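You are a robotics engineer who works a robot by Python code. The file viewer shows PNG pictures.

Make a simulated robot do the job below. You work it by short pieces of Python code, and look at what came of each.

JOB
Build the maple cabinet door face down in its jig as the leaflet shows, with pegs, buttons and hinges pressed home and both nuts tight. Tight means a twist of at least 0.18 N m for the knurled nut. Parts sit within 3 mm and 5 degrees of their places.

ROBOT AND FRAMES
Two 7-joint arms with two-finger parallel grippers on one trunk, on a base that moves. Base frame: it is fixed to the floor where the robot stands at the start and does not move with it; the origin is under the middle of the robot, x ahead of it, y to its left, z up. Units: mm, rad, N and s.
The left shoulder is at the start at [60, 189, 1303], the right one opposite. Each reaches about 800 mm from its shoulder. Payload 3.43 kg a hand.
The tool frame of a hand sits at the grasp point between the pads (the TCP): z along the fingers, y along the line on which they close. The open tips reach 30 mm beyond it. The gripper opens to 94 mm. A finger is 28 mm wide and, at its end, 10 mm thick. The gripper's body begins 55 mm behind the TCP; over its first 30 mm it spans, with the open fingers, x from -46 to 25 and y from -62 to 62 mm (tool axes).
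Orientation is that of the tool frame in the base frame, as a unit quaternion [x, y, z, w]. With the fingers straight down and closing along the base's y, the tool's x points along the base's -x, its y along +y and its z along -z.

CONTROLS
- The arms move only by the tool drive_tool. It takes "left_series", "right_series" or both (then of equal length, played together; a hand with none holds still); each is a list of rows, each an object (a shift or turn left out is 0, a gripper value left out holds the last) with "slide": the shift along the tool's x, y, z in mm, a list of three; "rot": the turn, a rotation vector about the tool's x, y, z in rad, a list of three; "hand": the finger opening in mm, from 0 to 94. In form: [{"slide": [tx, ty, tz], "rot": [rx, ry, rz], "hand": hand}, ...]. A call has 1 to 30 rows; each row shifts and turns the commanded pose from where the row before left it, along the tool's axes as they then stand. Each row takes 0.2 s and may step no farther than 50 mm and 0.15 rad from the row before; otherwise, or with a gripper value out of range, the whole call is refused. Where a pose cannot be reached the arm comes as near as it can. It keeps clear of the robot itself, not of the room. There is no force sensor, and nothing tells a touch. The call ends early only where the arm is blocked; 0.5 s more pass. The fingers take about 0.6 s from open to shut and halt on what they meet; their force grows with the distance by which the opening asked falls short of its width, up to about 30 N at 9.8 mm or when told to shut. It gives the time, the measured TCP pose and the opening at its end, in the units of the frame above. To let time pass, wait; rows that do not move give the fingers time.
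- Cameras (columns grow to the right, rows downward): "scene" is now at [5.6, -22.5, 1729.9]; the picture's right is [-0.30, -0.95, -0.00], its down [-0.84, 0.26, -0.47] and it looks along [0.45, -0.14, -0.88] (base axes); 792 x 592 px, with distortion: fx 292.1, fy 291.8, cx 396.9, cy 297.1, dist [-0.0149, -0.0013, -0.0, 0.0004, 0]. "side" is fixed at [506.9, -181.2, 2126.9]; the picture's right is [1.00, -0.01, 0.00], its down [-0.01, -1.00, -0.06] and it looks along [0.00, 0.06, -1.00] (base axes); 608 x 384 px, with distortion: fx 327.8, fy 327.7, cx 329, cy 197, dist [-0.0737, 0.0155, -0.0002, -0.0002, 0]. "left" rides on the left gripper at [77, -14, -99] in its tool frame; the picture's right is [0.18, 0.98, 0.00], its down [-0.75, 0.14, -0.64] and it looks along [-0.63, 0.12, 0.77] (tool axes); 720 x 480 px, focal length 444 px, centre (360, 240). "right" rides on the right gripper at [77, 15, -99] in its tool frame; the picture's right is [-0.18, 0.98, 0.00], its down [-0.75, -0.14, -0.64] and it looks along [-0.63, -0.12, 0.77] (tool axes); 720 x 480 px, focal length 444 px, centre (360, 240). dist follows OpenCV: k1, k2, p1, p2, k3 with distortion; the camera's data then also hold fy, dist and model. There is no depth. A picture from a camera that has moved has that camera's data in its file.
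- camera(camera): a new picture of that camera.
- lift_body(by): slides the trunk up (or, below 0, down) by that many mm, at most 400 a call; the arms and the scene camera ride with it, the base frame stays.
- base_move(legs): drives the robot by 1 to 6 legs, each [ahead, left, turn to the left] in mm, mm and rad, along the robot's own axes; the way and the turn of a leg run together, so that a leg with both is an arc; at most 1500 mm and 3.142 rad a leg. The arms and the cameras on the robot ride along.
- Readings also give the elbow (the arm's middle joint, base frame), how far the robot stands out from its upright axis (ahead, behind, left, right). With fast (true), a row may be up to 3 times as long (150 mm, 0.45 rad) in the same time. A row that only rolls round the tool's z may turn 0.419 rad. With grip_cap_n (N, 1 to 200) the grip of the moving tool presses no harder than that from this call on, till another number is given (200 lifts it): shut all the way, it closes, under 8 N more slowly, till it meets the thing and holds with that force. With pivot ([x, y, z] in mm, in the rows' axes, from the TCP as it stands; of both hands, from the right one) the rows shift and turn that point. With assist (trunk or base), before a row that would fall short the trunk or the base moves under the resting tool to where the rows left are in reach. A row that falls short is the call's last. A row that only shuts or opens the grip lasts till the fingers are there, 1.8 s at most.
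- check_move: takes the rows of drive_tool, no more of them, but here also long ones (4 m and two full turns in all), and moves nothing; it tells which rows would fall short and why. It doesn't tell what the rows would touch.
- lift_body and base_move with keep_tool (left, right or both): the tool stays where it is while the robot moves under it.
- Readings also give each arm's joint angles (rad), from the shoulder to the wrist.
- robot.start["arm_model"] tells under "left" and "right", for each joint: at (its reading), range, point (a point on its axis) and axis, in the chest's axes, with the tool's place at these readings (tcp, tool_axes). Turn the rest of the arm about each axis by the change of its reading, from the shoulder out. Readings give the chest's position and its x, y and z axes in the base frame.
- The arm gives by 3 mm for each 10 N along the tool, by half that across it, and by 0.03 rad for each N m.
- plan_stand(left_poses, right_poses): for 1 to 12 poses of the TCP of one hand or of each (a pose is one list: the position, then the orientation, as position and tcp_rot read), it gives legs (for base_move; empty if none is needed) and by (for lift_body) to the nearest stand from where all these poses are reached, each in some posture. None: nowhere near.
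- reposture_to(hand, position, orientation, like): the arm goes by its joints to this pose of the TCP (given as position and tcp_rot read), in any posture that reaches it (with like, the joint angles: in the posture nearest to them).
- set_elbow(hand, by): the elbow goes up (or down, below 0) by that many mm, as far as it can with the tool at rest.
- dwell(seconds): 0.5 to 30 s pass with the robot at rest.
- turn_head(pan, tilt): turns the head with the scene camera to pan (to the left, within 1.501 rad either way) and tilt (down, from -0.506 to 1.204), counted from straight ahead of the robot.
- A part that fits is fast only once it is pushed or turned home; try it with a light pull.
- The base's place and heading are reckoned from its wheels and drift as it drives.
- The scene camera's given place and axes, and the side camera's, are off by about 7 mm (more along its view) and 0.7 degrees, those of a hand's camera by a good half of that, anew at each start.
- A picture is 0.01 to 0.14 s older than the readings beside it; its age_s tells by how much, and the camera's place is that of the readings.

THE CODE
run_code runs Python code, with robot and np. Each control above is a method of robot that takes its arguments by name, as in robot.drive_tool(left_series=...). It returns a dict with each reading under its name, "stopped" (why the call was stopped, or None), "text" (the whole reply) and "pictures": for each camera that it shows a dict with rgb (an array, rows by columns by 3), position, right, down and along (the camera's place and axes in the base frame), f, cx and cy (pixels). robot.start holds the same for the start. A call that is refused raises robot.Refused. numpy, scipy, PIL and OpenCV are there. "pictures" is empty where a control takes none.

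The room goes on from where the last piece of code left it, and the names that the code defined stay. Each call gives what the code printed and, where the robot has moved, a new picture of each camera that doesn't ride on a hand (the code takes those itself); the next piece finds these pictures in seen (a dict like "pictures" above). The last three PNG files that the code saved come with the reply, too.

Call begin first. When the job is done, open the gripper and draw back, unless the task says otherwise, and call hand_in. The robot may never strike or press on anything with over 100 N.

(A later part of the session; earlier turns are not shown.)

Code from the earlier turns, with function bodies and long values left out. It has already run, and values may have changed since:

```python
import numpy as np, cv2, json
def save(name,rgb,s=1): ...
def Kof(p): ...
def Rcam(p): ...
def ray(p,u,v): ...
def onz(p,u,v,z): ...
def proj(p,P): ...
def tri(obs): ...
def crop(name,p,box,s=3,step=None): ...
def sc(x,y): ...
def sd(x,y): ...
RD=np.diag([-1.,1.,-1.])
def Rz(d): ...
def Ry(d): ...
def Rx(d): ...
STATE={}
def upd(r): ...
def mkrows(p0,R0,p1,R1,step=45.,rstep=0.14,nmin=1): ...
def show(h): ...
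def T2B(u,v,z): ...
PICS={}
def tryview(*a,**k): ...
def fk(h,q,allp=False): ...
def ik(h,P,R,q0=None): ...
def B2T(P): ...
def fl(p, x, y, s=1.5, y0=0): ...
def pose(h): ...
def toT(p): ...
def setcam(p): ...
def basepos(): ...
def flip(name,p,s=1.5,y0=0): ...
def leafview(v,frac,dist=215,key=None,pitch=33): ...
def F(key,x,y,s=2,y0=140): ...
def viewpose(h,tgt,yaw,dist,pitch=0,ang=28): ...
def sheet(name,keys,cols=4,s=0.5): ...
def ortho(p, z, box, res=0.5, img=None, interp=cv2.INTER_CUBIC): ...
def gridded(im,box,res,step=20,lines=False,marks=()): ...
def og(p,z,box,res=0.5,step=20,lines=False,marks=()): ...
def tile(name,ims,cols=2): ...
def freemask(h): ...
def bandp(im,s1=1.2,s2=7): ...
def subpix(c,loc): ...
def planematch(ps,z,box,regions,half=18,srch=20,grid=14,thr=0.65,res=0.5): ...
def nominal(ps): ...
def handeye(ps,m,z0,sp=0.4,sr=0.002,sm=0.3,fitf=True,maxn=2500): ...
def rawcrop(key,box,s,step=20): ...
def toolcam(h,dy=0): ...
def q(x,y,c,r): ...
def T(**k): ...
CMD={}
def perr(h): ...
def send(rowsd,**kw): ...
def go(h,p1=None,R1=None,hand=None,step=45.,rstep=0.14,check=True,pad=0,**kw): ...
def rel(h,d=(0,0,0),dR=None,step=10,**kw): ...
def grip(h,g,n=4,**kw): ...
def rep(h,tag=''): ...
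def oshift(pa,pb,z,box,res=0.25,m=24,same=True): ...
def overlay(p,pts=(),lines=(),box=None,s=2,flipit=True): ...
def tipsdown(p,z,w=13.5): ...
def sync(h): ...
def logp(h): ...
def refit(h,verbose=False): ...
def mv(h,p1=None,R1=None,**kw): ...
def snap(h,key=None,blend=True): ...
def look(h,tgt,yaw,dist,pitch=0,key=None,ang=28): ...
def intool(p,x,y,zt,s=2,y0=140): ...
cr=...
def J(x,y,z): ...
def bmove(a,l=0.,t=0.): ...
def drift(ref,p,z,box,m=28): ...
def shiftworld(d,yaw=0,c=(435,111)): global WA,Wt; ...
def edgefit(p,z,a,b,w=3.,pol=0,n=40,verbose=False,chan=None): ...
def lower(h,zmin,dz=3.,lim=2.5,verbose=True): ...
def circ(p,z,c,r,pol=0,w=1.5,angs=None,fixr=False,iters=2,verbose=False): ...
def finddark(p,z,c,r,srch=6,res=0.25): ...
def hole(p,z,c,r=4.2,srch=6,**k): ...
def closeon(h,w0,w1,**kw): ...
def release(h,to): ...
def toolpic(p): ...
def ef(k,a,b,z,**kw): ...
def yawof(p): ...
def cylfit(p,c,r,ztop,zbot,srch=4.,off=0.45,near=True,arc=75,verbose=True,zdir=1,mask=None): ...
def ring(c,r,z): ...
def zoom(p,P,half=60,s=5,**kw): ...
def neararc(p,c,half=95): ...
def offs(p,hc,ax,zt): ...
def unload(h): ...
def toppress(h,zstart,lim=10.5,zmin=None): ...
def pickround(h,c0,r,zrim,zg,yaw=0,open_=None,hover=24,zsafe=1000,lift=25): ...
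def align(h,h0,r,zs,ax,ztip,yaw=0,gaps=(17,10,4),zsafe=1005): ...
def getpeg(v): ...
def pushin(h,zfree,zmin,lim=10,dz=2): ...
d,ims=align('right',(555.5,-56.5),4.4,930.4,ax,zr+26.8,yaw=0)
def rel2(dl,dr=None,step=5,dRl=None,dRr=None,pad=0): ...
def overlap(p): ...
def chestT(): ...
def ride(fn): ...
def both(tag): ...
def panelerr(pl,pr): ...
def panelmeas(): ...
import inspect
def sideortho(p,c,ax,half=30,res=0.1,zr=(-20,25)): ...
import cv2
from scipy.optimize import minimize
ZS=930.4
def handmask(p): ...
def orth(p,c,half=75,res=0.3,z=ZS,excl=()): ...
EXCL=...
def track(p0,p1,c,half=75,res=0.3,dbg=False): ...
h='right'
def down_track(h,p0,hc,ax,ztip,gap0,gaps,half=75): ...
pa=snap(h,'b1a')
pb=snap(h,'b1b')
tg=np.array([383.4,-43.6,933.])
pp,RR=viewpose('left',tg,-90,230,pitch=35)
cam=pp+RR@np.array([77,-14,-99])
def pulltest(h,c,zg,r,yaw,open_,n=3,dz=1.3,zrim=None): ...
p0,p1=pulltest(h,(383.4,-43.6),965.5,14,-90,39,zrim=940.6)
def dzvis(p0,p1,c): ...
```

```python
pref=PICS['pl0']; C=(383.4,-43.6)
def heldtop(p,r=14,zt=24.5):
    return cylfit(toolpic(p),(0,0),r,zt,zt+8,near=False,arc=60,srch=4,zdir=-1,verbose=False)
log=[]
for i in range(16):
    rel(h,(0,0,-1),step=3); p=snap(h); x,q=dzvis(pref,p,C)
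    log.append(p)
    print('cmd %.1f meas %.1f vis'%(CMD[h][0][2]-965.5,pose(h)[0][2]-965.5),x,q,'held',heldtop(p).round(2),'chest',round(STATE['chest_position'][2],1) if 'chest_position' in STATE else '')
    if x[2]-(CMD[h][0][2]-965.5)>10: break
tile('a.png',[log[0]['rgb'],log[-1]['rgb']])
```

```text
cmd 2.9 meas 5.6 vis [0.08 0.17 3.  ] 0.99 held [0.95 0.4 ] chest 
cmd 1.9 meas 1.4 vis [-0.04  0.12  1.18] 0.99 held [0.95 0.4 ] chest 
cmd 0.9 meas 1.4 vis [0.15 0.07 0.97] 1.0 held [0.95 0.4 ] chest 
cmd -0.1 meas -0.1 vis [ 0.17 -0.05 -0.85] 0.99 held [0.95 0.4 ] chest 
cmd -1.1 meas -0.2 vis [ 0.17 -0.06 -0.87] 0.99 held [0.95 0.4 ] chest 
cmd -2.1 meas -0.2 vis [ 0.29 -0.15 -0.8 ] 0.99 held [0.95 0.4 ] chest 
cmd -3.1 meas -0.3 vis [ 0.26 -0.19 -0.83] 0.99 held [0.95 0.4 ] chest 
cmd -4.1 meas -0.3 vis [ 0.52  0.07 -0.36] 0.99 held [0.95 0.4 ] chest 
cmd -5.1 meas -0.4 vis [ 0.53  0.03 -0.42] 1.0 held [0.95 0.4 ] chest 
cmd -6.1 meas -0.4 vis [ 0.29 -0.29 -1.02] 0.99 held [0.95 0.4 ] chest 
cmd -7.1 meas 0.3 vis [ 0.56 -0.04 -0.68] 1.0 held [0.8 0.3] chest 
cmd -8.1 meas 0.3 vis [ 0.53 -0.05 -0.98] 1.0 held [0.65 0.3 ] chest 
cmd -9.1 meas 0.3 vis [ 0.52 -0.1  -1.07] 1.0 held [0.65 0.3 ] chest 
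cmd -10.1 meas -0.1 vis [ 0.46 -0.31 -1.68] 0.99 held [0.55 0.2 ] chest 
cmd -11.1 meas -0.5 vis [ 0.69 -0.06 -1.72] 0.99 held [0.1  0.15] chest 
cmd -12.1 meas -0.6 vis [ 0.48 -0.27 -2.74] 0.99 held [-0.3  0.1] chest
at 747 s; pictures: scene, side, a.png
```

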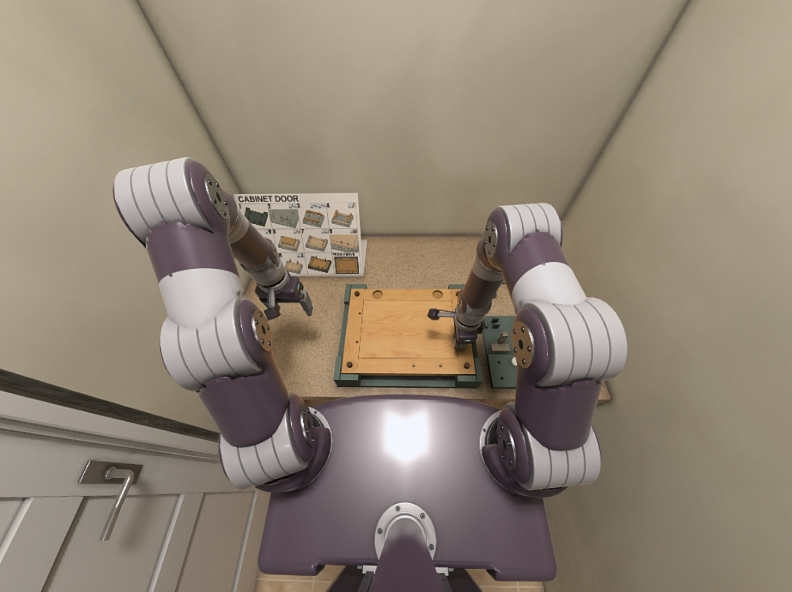

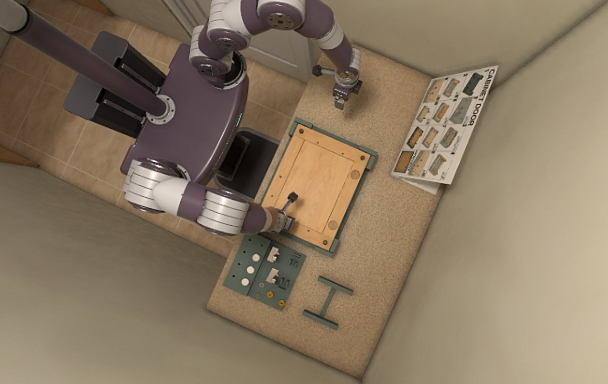

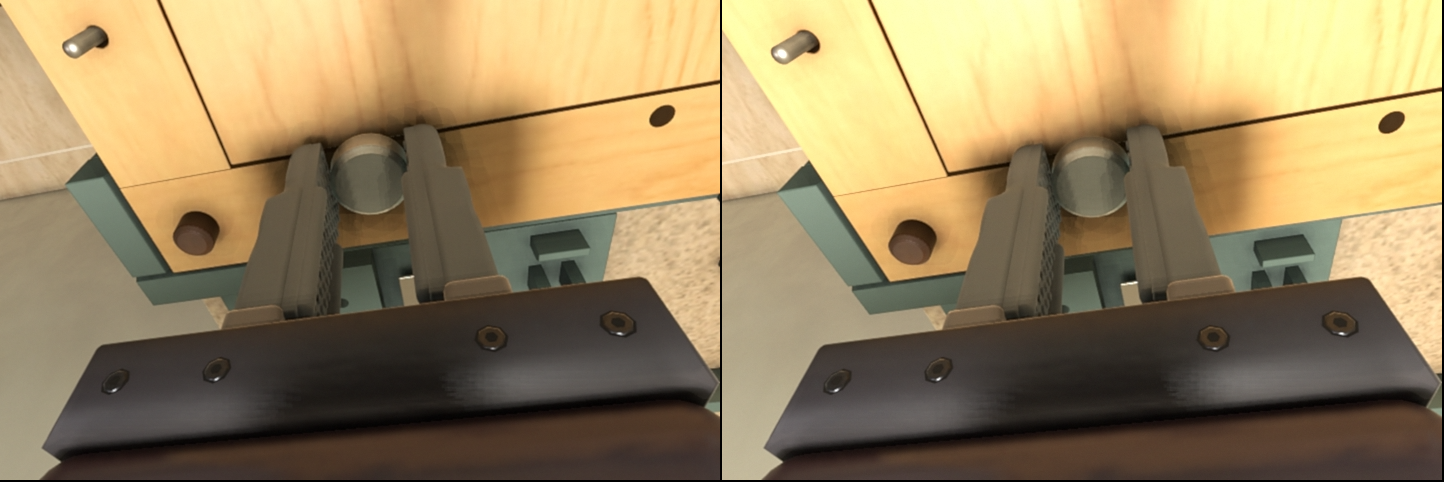

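```python
rel(h,(0,0,7),step=3)
for i in range(7):
    rel(h,(0,0,1),step=3); p=snap(h); x,q=dzvis(pref,p,C)
    print('cmd %.1f meas %.1f vis'%(CMD[h][0][2]-965.5,pose(h)[0][2]-965.5),x,q,'held',heldtop(p).round(2))
    if x[2]>0: break
print([k for k in STATE.keys()])
```

```text
cmd -4.1 meas -0.5 vis [ 0.72  0.13 -2.48] 0.99 held [-0.75 -0.  ]
cmd -3.1 meas -0.3 vis [ 0.4  -0.18 -3.05] 0.99 held [-0.75 -0.  ]
cmd -2.1 meas -1.4 vis [ 0.76  0.33 -2.23] 0.99 held [-0.75 -0.  ]
cmd -1.1 meas -1.4 vis [ 0.59 -0.19 -2.18] 0.99 held [-0.75 -0.  ]
cmd -0.1 meas -0.5 vis [ 0.64 -0.04 -1.24] 0.99 held [-0.75 -0.  ]
cmd 0.9 meas 2.2 vis [ 0.57 -0.26 -0.07] 0.99 held [-0.75 -0.  ]
cmd 1.9 meas 2.8 vis [ 0.71 -0.01  1.39] 0.99 held [-0.75 -0.  ]
['stopped', 'time_s', 'left_position', 'left_tcp_rot', 'left_finger_gap', 'left_joint angles', 'left_elbow', 'right_position', 'right_tcp_rot', 'right_finger_gap', 'right_joint angles', 'right_elbow', 'trunk travel left (down, up)', 'robot x, y, heading', 'stands out', 'chest position', 'chest axes', 'head pan, tilt', 'arm_model', "left joints allow a turn about the tool's z of", "right joints allow a turn about the tool's z of"]
at 750 s; pictures: scene, side
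```

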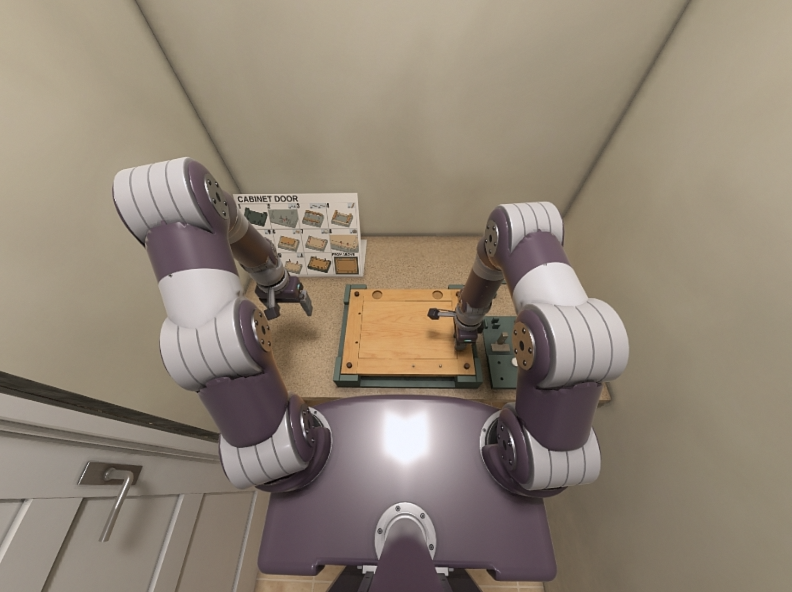

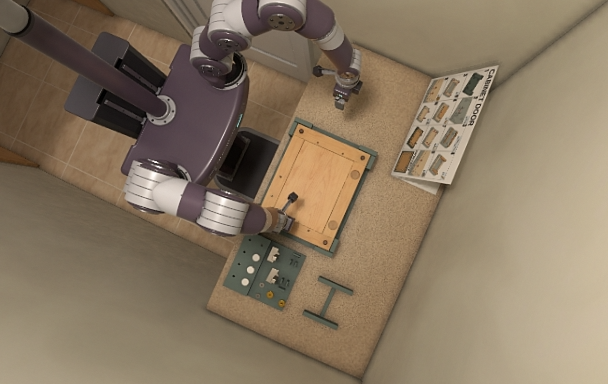

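```python
rel(h,(0,0,-4.5),step=2); release(h,38); rel(h,(0,0,45),step=10)
mv(h,np.array([380,-260,1080.]),Rz(0)@RD)
tg=np.array([383.4,-43.6,933.])
for pitch,dist in ((42,260),(45,260),(48,280)):
    pp,RR=viewpose('left',tg,-70,dist,pitch=pitch)
    cam=pp+RR@np.array([77,-14,-99]); print(pp,cam, [ float((pp+RR@np.array([x,y,32]))[2].round(1)) for x in (-13,15) for y in (-50,50)])
```

```text
[316.62  56.76 999.88] [ 261.24  167.99 1021.93] [984.8, 984.8, 966.1, 966.1]
[314.8   59.57 993.46] [ 259.08  171.73 1009.02] [980.0, 980.0, 960.2, 960.2]
[303.5   78.92 991.72] [ 247.56  191.68 1000.74] [980.0, 980.0, 959.2, 959.2]
at 757 s; pictures: scene, side
```

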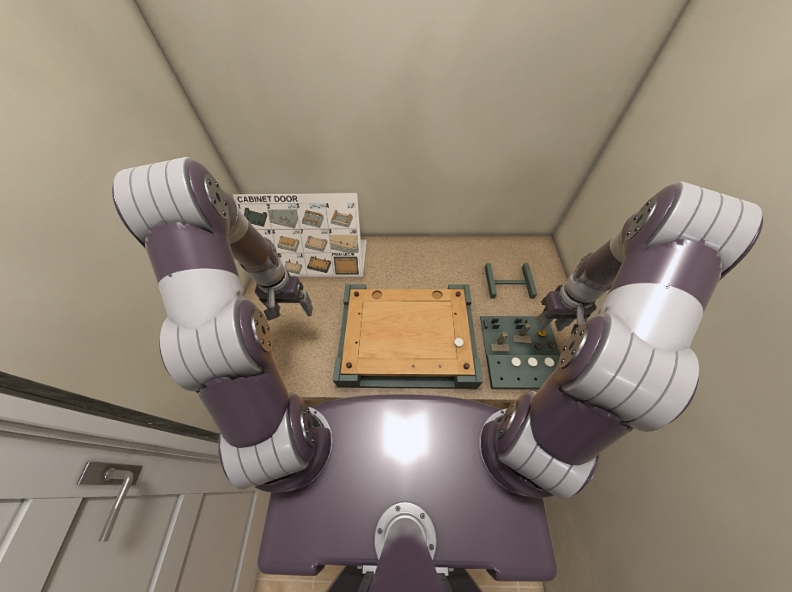

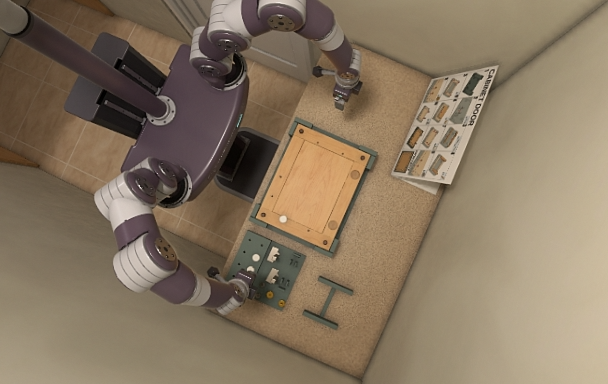

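```python
pp,RR=viewpose('left',tg,-80,240,pitch=46); print(pp)
mv('left',np.array([380,260,1090.]),RR,hand=80)
mv('left',pp+[0,10,50],RR); mv('left',pp,RR,step=12,pad=1)
p=snap('left','sv1'); show('left'); print(p['position'])
mv('left',pp+[0,10,60],RR)
im=sideortho(p,np.array([383.4,-43.6+14,930.4]),(1,0,0),zr=(-15,25))
tile('a.png',[p['rgb'],im])
```

```text
[339.94  52.81 985.77]
left p [341.62  51.97 986.9 ] z [0.126, -0.711, -0.691] y [0.985, 0.174, -0.0] gap 80.2 q [-0.426, 0.218, 1.529, 1.25, 2.051, 0.731, -2.965] elb [323.0, 103.5, 1393.0] chest z 1296.4
[305.59 163.36 995.5 ]
at 764 s; pictures: scene, side, a.png
```

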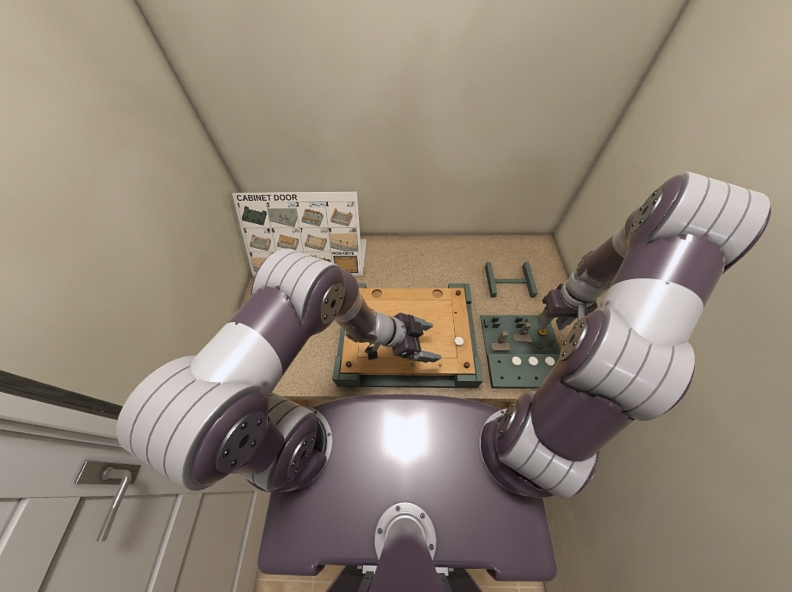

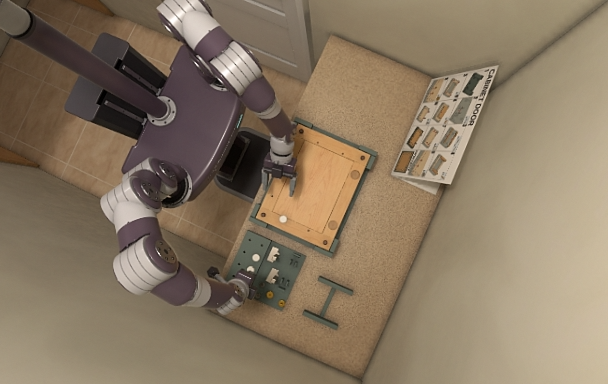

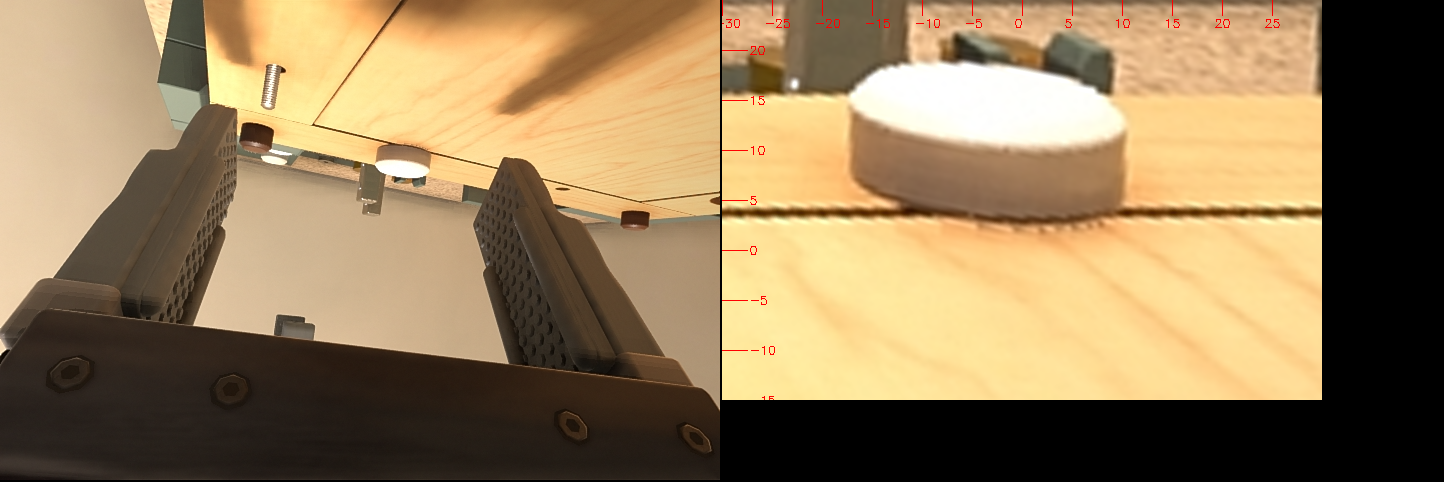

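```python
pp,RR=viewpose('left',tg,-80,275,pitch=46); print(pp)
mv('left',pp+[0,0,30],RR); mv('left',pp,RR,step=10,pad=1)
mv(h,np.array([383.6,-43.3,1060.]),Rz(90)@RD,hand=0); mv(h,np.array([383.6,-43.3,985.]),Rz(90)@RD,step=15,pad=1)
def crop(p,P,half=36,s=6):
    return zoom(p,P,half,s)
S0=snap('left'); seq=[S0]
uv=proj(S0,np.array([[383.4,-43.6,935.]]))[0]; print(uv)
rel(h,(0,0,-9),step=3)
for i in range(8):
    rel(h,(0,0,-2.5),step=3); seq.append(snap('left')); e=perr(h)[0]
    print('cmd %.1f meas %.1f'%(CMD[h][0][2],pose(h)[0][2]),e.round(1),STATE['chest position'][2])
    if e[2]>16: break
unload(h); rel(h,(0,0,10),step=5); seq.append(snap('left'))
def cr(p): 
    x,y=int(uv[0]),int(uv[1]); return cv2.resize(p['rgb'][y-22:y+22,x-40:x+40][::-1,::-1],None,fx=6,fy=6,interpolation=cv2.INTER_CUBIC)
ims=[cr(p) for p in seq]
tile('a.png',[ims[0],ims[2],ims[5],ims[-2],ims[-1],ims[0]],cols=2)
```

```text
[328.43  84.43 995.42]
[401.11 157.19]
cmd 973.6 meas 974.1 [-0.6  0.7  0.5] 1299.6
cmd 971.1 meas 974.1 [-0.7  0.8  3. ] 1299.3
cmd 968.6 meas 974.0 [-0.7  0.8  5.4] 1299.3
cmd 966.1 meas 974.0 [-0.7  0.8  7.9] 1299.3
cmd 963.6 meas 974.0 [-0.7  0.8 10.4] 1298.8
cmd 961.1 meas 974.0 [-0.8  0.7 12.9] 1300.0
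cmd 958.6 meas 973.9 [-0.9  0.8 15.3] 1299.4
STOPPED stopped in row 1 (right hand): the arm was blocked; the commanded pose is now the measured one
Traceback (most recent call last):
  File "code122", line 10, in <module>
    rel(h,(0,0,-2.5),step=3); seq.append(snap('left')); e=perr(h)[0]
    ~~~^^^^^^^^^^^^^^^^^^^^^
RuntimeError: stopped
at 777 s; pictures: scene, side
```

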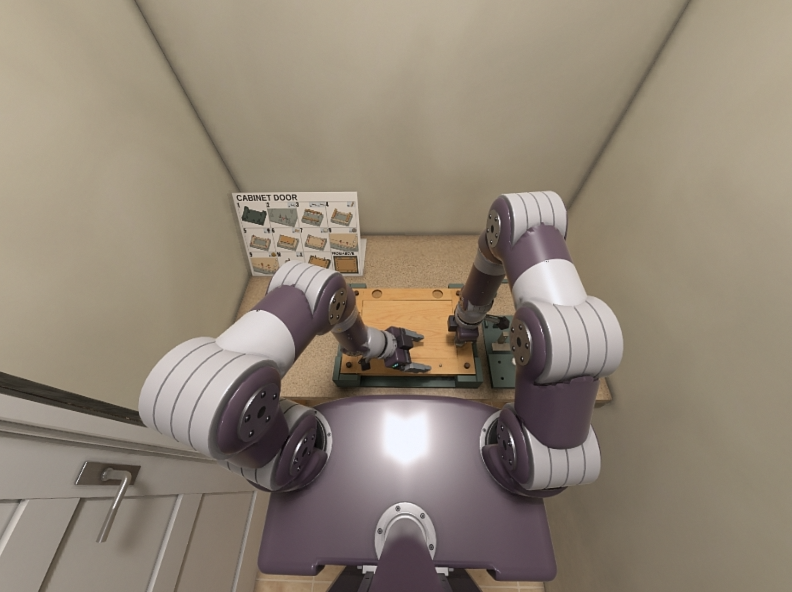

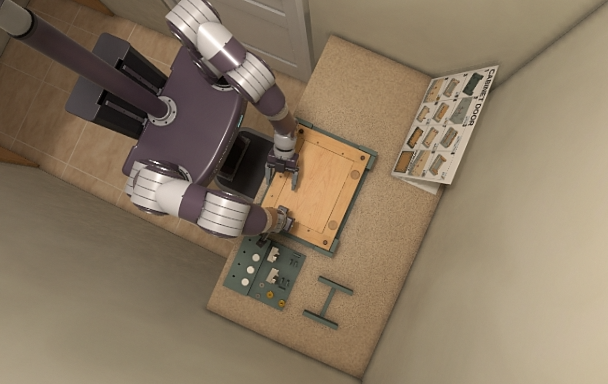

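```python
show(h); rep(h); rep('left')
sync(h); rel(h,(0,0,max(0,990-pose(h)[0][2])),step=6); seq.append(snap('left'))
def cr(p): 
    x,y=int(uv[0]),int(uv[1]); return cv2.resize(p['rgb'][y-22:y+22,x-40:x+40][::-1,::-1],None,fx=6,fy=6,interpolation=cv2.INTER_CUBIC)
ims=[cr(p) for p in seq]
tile('a.png',[ims[0],ims[1],ims[3],ims[5],ims[-2],ims[-1]],cols=2)
tile('b.png',[seq[0]['rgb'],seq[-2]['rgb']])
```

```text
right p [387.07 -43.25 974.  ] z [0.008, 0.002, -1.0] y [-1.0, 0.005, -0.008] gap 0.0 q [-0.094, 0.639, 0.588, 1.848, 0.024, 0.058, -1.497] elb [277.5, -183.1, 1451.4] chest z 1298.4
 right cmd [387.07 -43.25 974.  ] err [0. 0. 0.] mrad [0. 0. 0.] gap 0.0 chest 1298.4
 left cmd [328.47  84.29 995.35] err [ 0.62  0.66 -1.35] mrad [-1.3 -2.9  3.4] gap 80.2 chest 1298.4
at 778 s; pictures: scene, side, a.png, b.png
```

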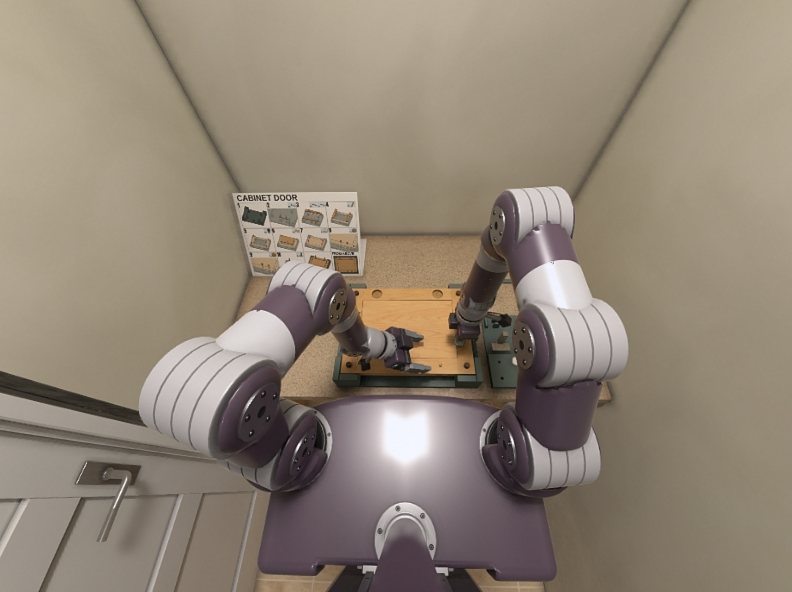

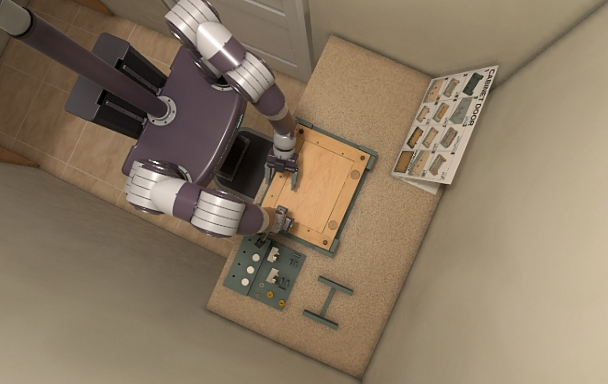

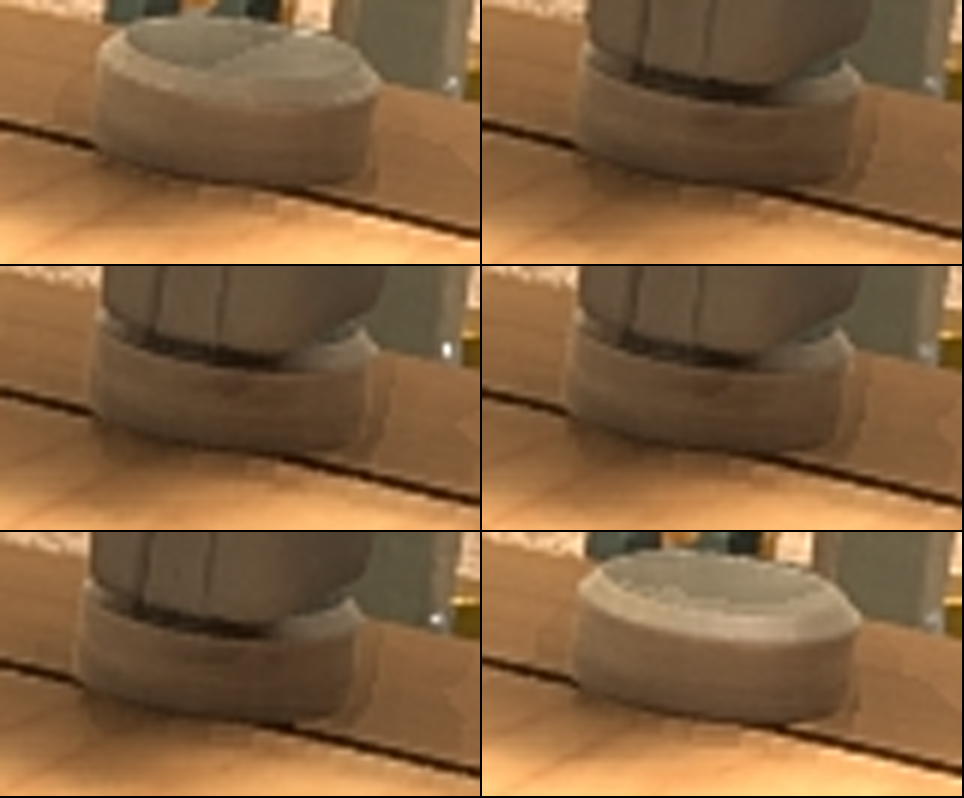

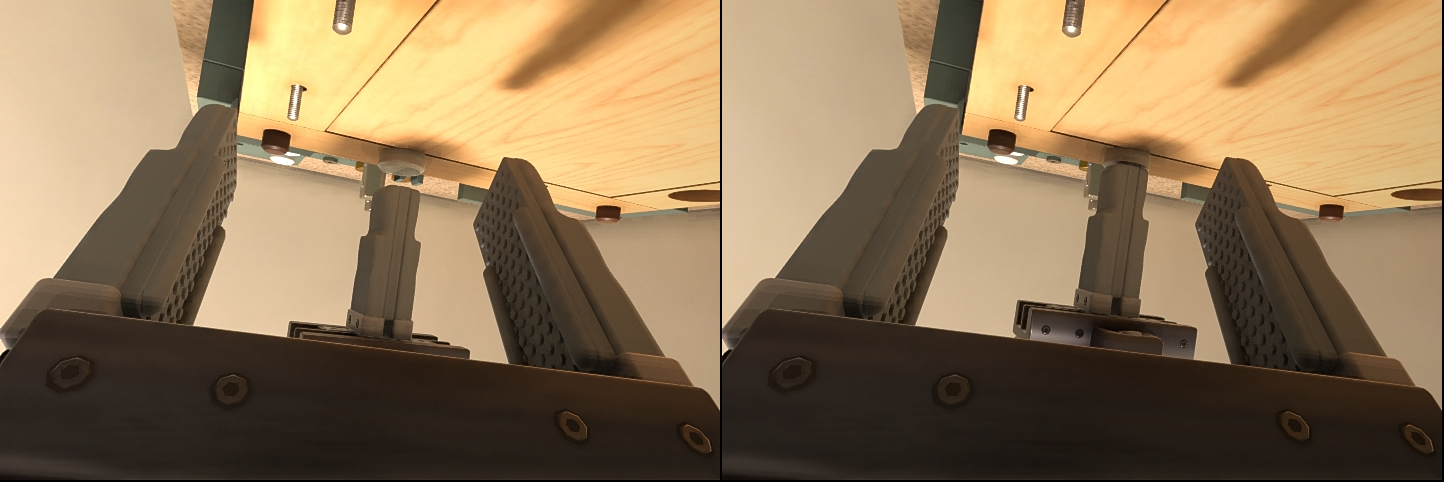

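```python
mv(h,np.array([383.6,-60,1060.]),Rz(90)@RD,hand=39)
mv('left',pose('left')[0]+[20,40,70],pose('left')[1])
mv('left',np.array([420,420,1090.]),Rz(0)@RD)
show('left')
print(list(PICS.keys()))
import os; print(os.getcwd(), os.listdir('.'))
```

```text
left p [ 417.42  422.99 1089.4 ] z [-0.001, -0.006, -1.0] y [-0.006, 1.0, -0.006] gap 80.2 q [0.337, 0.642, 0.017, 2.08, 0.014, 0.403, -0.34] elb [416.5, 222.2, 1532.3] chest z 1299.2
['leaf0', 'under', 'self1', 'leafA', 'leafB', 'leafC', 'leafD', 'leafE', 'fL1', 'fL2', 'fR1', 'fR2', 't1', 't2', 't3', 't4', 'cL0', 'cL1', 'cL2', 'cL3', 'cL4', 'cL5', 'cL6', 'cL7', 'cL8', 'cL9', 'cL10', 'cL11', 'cR0', 'cR1', 'cR2', 'cR3', 'cR4', 'cR5', 'cR6', 'cR7', 'cR8', 'cR9', 'cR10', 'cR11', 'gleft94', 'gleft60', 'gleft30', 'gleft10', 'gleft0', 'gright94', 'gright60', 'gright30', 'gright10', 'gright0', 'j1', 'j2', 'j3', 'h1', 'h2', 'h3', 'm0', 'm1', 'm2', 'm3', 'm4', 'm5', 'm6', 'm7', 'm8', 'm9', 'm10', 'hh', 'hp1', 's1', 's2', 's3', 'jA1', 'jA2', 'jB1', 'jB2', 'jC1', 'jC2', 'jD1', 'jD2', 'k1', 'k2', 'k3', 'jB3', 'jB4', 'jD3', 'jD4', 'hs1', 'hs2', 'hs3', 'e1', 'e2', 'e3', 'e4', 'e5', 'e6', 'k4', 'k5', 'fs1', 'fs2', 'fs3', 'fs4', 'fs5', 'fs6', 'e7', 'e8', 'fs7', 'fs8', 'e9', 'r1', 'r2', 'r3', 'r4', 'r5', 'r6', 'r7', 'r8', 'r9', 'r10', 'r11', 'r12', 'r13', 'r14', 'r15', 'q1', 'q2', 'q3', 'q4', 'pg1', 'pg2', 'pg3', 'pg4', 'pgA', 'pk1', 'pk2', 'pk3', 'pn1', 'pn2', 'pn3', 'pn4', 'pn5', 'pn6', 'pn7', 'pn8', 'pa1', 'pa2', 'pb1', 'pb2', 'pnL', 'pnR', 'b1', 'bs', 'b2', 'r0', 'tr', 'in', 'b1a', 'b1b', 'pl0', 'pl1', 'sv1']
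/workdir/runs/start0 ['now.json', '.link', 'r.png', 'lib9.py', 'lib3.py', '.new', 'a.png', 'lib4.py', '.mark', 'lib8.py', 'c.png', 's.png', '.shown', 'lib10.py', 'lib6.py', 'l.png', 'lib.py', 'lib2.py', 'printed.txt', 'lib5.py', 'lib7.py', 'pics', 'b.png']
at 782 s; pictures: scene, side
```

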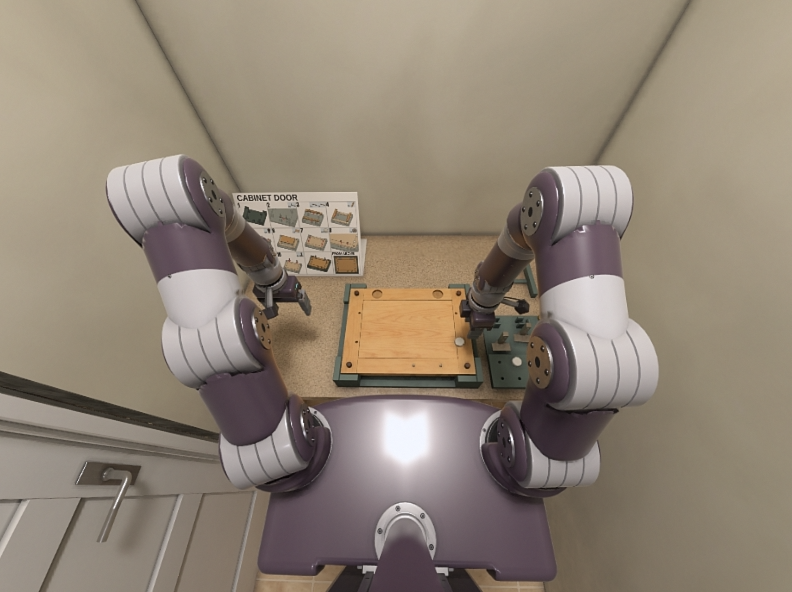

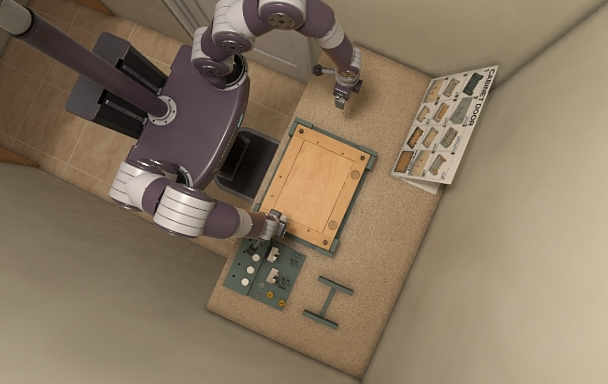

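```python
tile('a.png',[PICS[k]['rgb'][::-1,::-1] for k in ('leafB','leafC','leafD','leafE')])
```

```text
at 782 s; pictures: a.png
```

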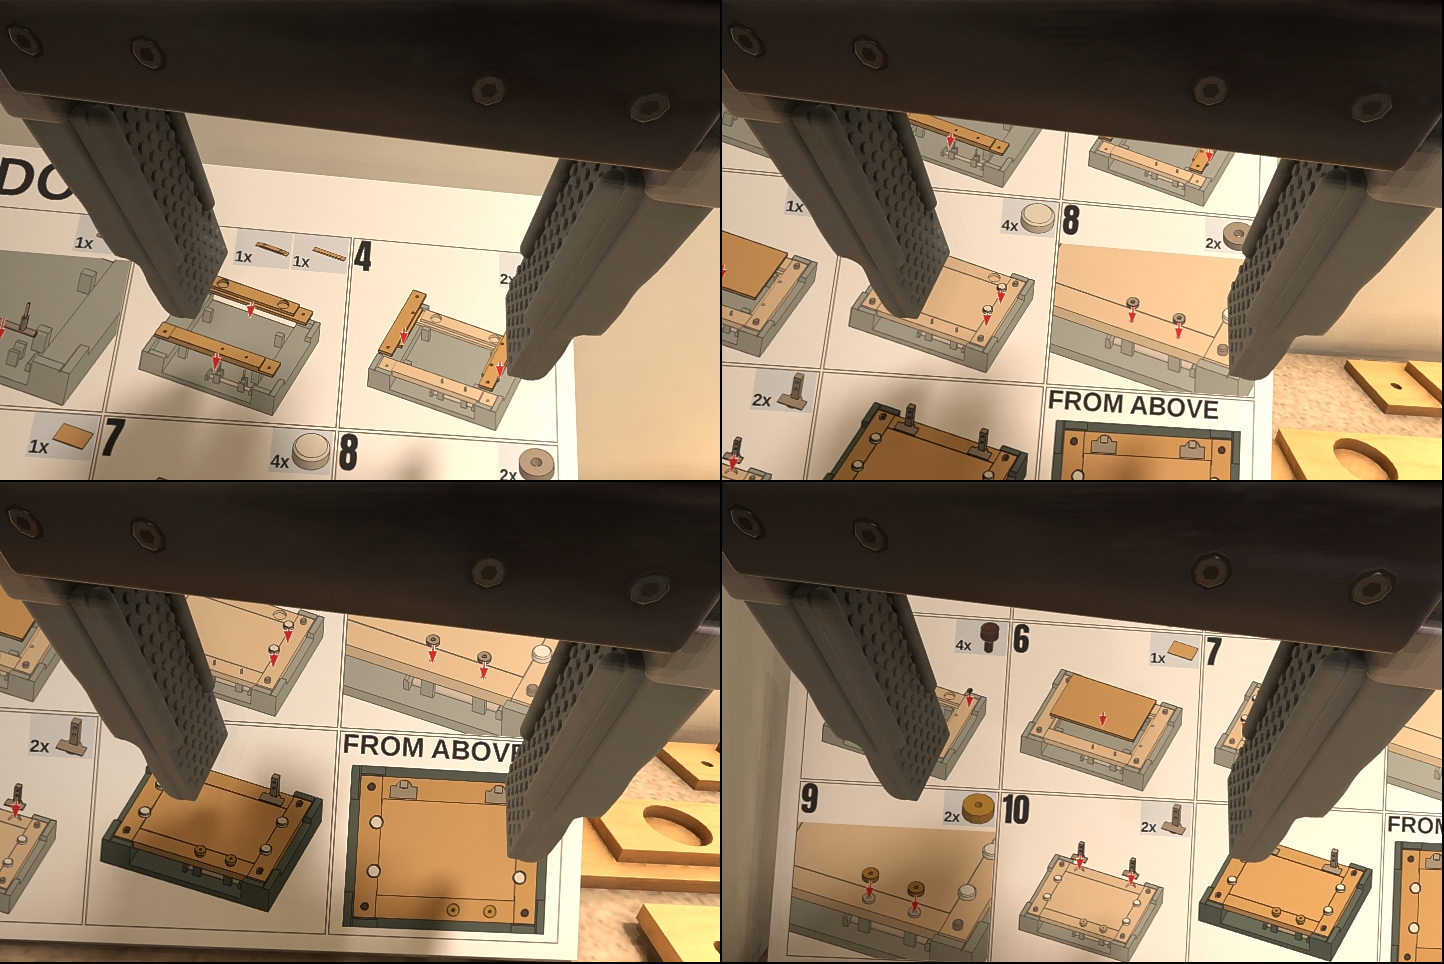

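```python
def btop(p,c,z=940.6): return cylfit(p,c,14,z,z-8,near=False,arc=60,srch=5,verbose=False)
def lightpull(h,c,zg,yaw,cap,open_=36,up=5):
    R=Rz(yaw)@RD
    rel(h,(0,0,zg-CMD[h][0][2]),step=6)
    grip(h,0,grip_cap_n=cap) ; robot.dwell(seconds=1.0)
    p0=snap(h); g=p0['gap']
    rel(h,(0,0,up),step=1.5,pad=1); p1=snap(h)
    x,q=dzvis(p0,p1,c); a=heldtop(p0); b=heldtop(p1)
    print('cap',cap,'gap',g,'hand rose',x,'held',a.round(2),b.round(2),'slip mm',round((b[0]-a[0])/0.62,1))
    return p0,p1
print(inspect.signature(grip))
R=Rz(-90)@RD
mv(h,[383.4,-43.6,1010],R,hand=38); mv(h,[383.4,-43.6,985],R,step=12,pad=1)
p=snap(h); c=cylfit(p,C,14,940.6,932,near=False,arc=100,srch=4); d=np.r_[c,0]-p['tp']; d[2]=0; print(d)
rel(h,d+[0,0,-8],step=8)
p0,p1=lightpull(h,C,965.5,-90,2.5)
tile('a.png',[p0['rgb'],p1['rgb']])
```

```text
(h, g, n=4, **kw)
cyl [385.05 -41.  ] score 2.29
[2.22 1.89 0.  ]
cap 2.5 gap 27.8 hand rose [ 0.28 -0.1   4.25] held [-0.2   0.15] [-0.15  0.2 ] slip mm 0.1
at 794 s; pictures: scene, side, a.png
```

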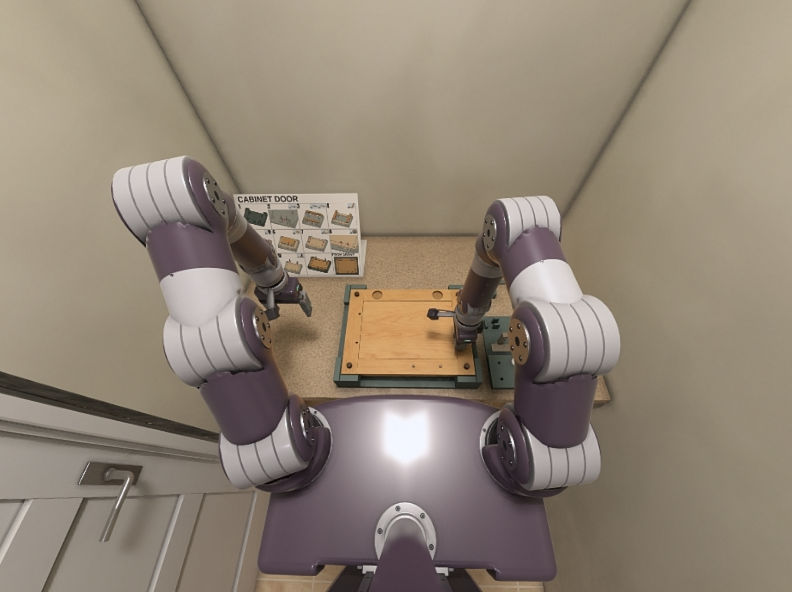

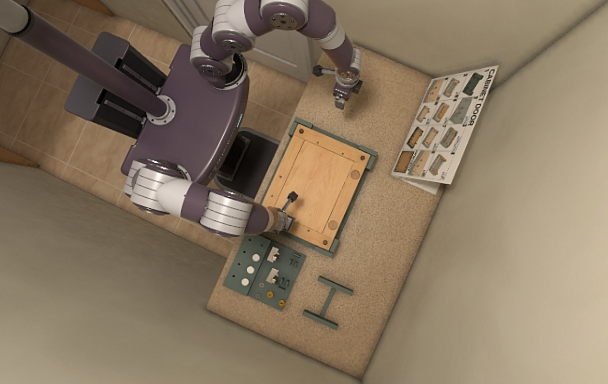

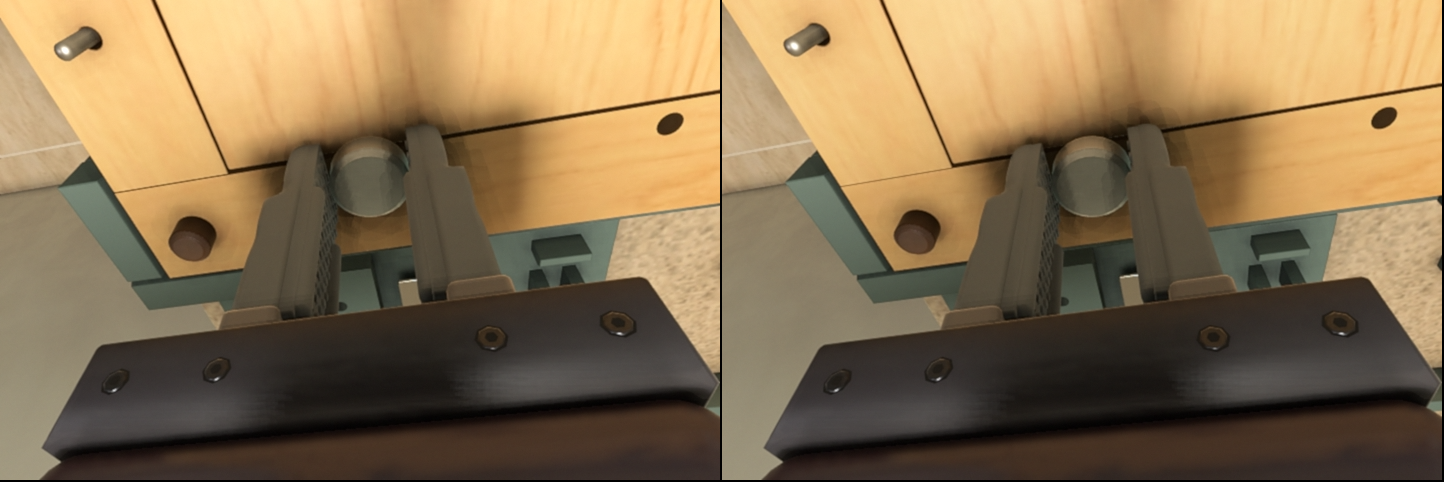

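```python
grip(h,38,grip_cap_n=200); rel(h,(0,0,80),step=15)
mv(h,np.array([384.5,-43.,1060.]),Rz(90)@RD,hand=0); mv(h,np.array([384.5,-43.,990.]),Rz(90)@RD,step=15,pad=1)
pp,RR=viewpose('left',tg,-80,275,pitch=46)
mv('left',np.array([380,260,1090.]),RR,hand=80); mv('left',pp+[0,0,40],RR); mv('left',pp,RR,step=10,pad=1)
S0=snap('left'); seq=[S0]
uv=proj(S0,np.array([[383.4,-43.6,935.]]))[0]
rel(h,(0,0,-11),step=3)
for i in range(9):
    rel(h,(0,0,-1.2),step=3); seq.append(snap('left')); e=perr(h)[0]
    print('cmd %.1f meas %.1f'%(CMD[h][0][2],pose(h)[0][2]),e.round(1))
    if e[2]>6: break
unload(h); rel(h,(0,0,15),step=5); seq.append(snap('left'))
ims=[cr(p) for p in seq]
tile('a.png',ims,cols=3)
```

```text
cmd 977.8 meas 976.7 [-0.6 -1.  -1.1]
cmd 976.6 meas 975.6 [-0.5 -1.6 -1. ]
cmd 975.4 meas 975.1 [-0.8 -1.9 -0.3]
cmd 974.2 meas 974.0 [-1.3 -1.2 -0.2]
cmd 973.0 meas 974.0 [-1.3 -1.2  1. ]
cmd 971.8 meas 974.0 [-1.3 -1.2  2.2]
cmd 970.6 meas 974.0 [-1.4 -1.2  3.4]
cmd 969.4 meas 973.9 [-1.4 -1.2  4.5]
cmd 968.2 meas 973.9 [-1.4 -1.1  5.7]
at 817 s; pictures: scene, side, a.png
```

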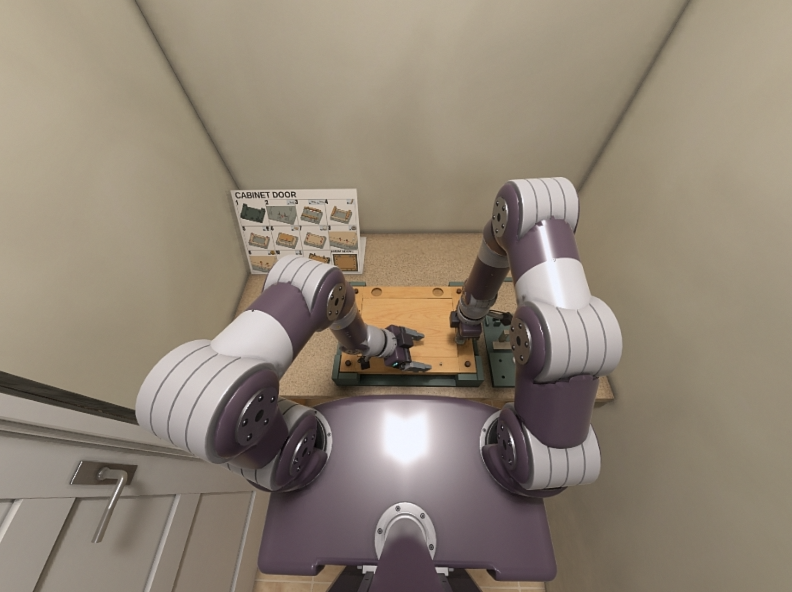

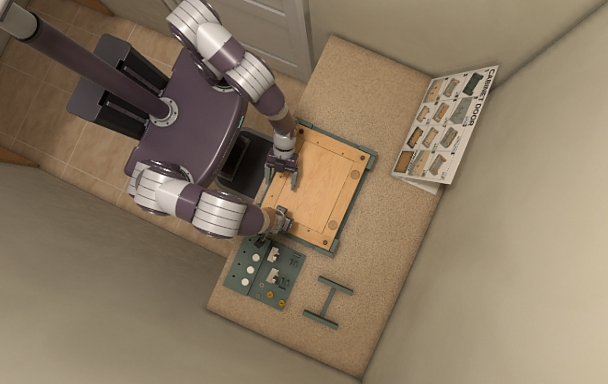

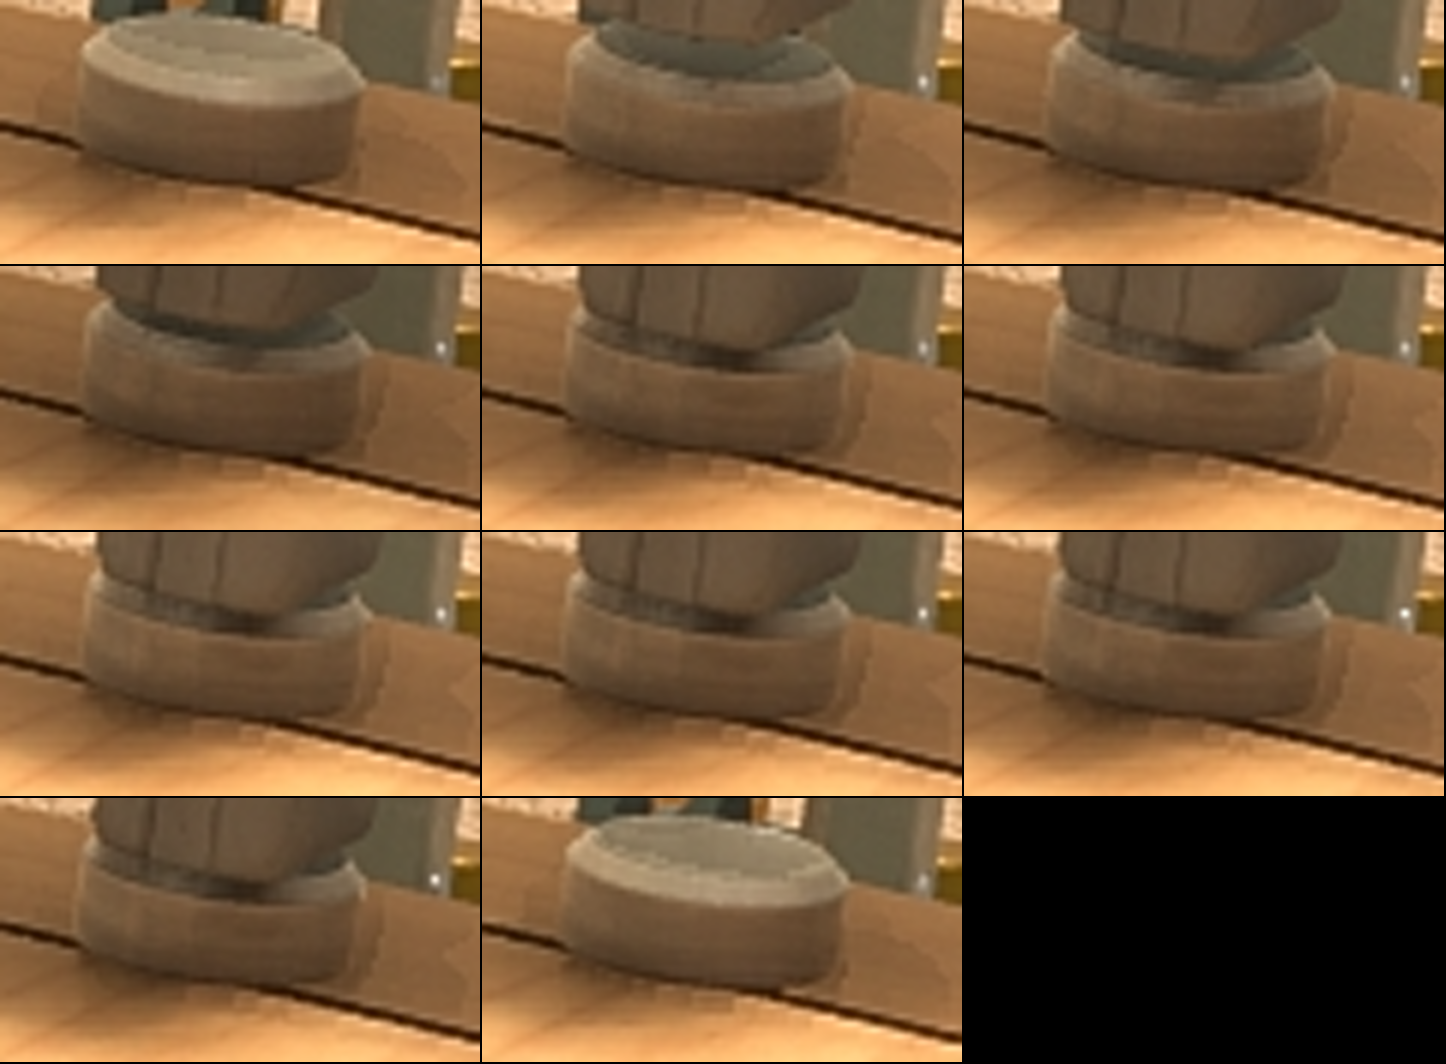

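```python
o0=og(PICS['r0'],ZS,(360,410,-70,-15),res=0.1,step=5)
o1=og(S0,ZS,(360,410,-70,-15),res=0.1,step=5)
o2=og(PICS['sv1'],ZS,(360,410,-70,-15),res=0.1,step=5)
o3=og(seq[-1],ZS,(360,410,-70,-15),res=0.1,step=5)
tile('a.png',[np.array(o) for o in (o0,o1,o2,o3)],cols=2)
print(S0['position'],PICS['sv1']['position'])
```

```text
[ 292.61  196.27 1004.24] [305.59 163.36 995.5 ]
at 817 s; pictures: a.png
```

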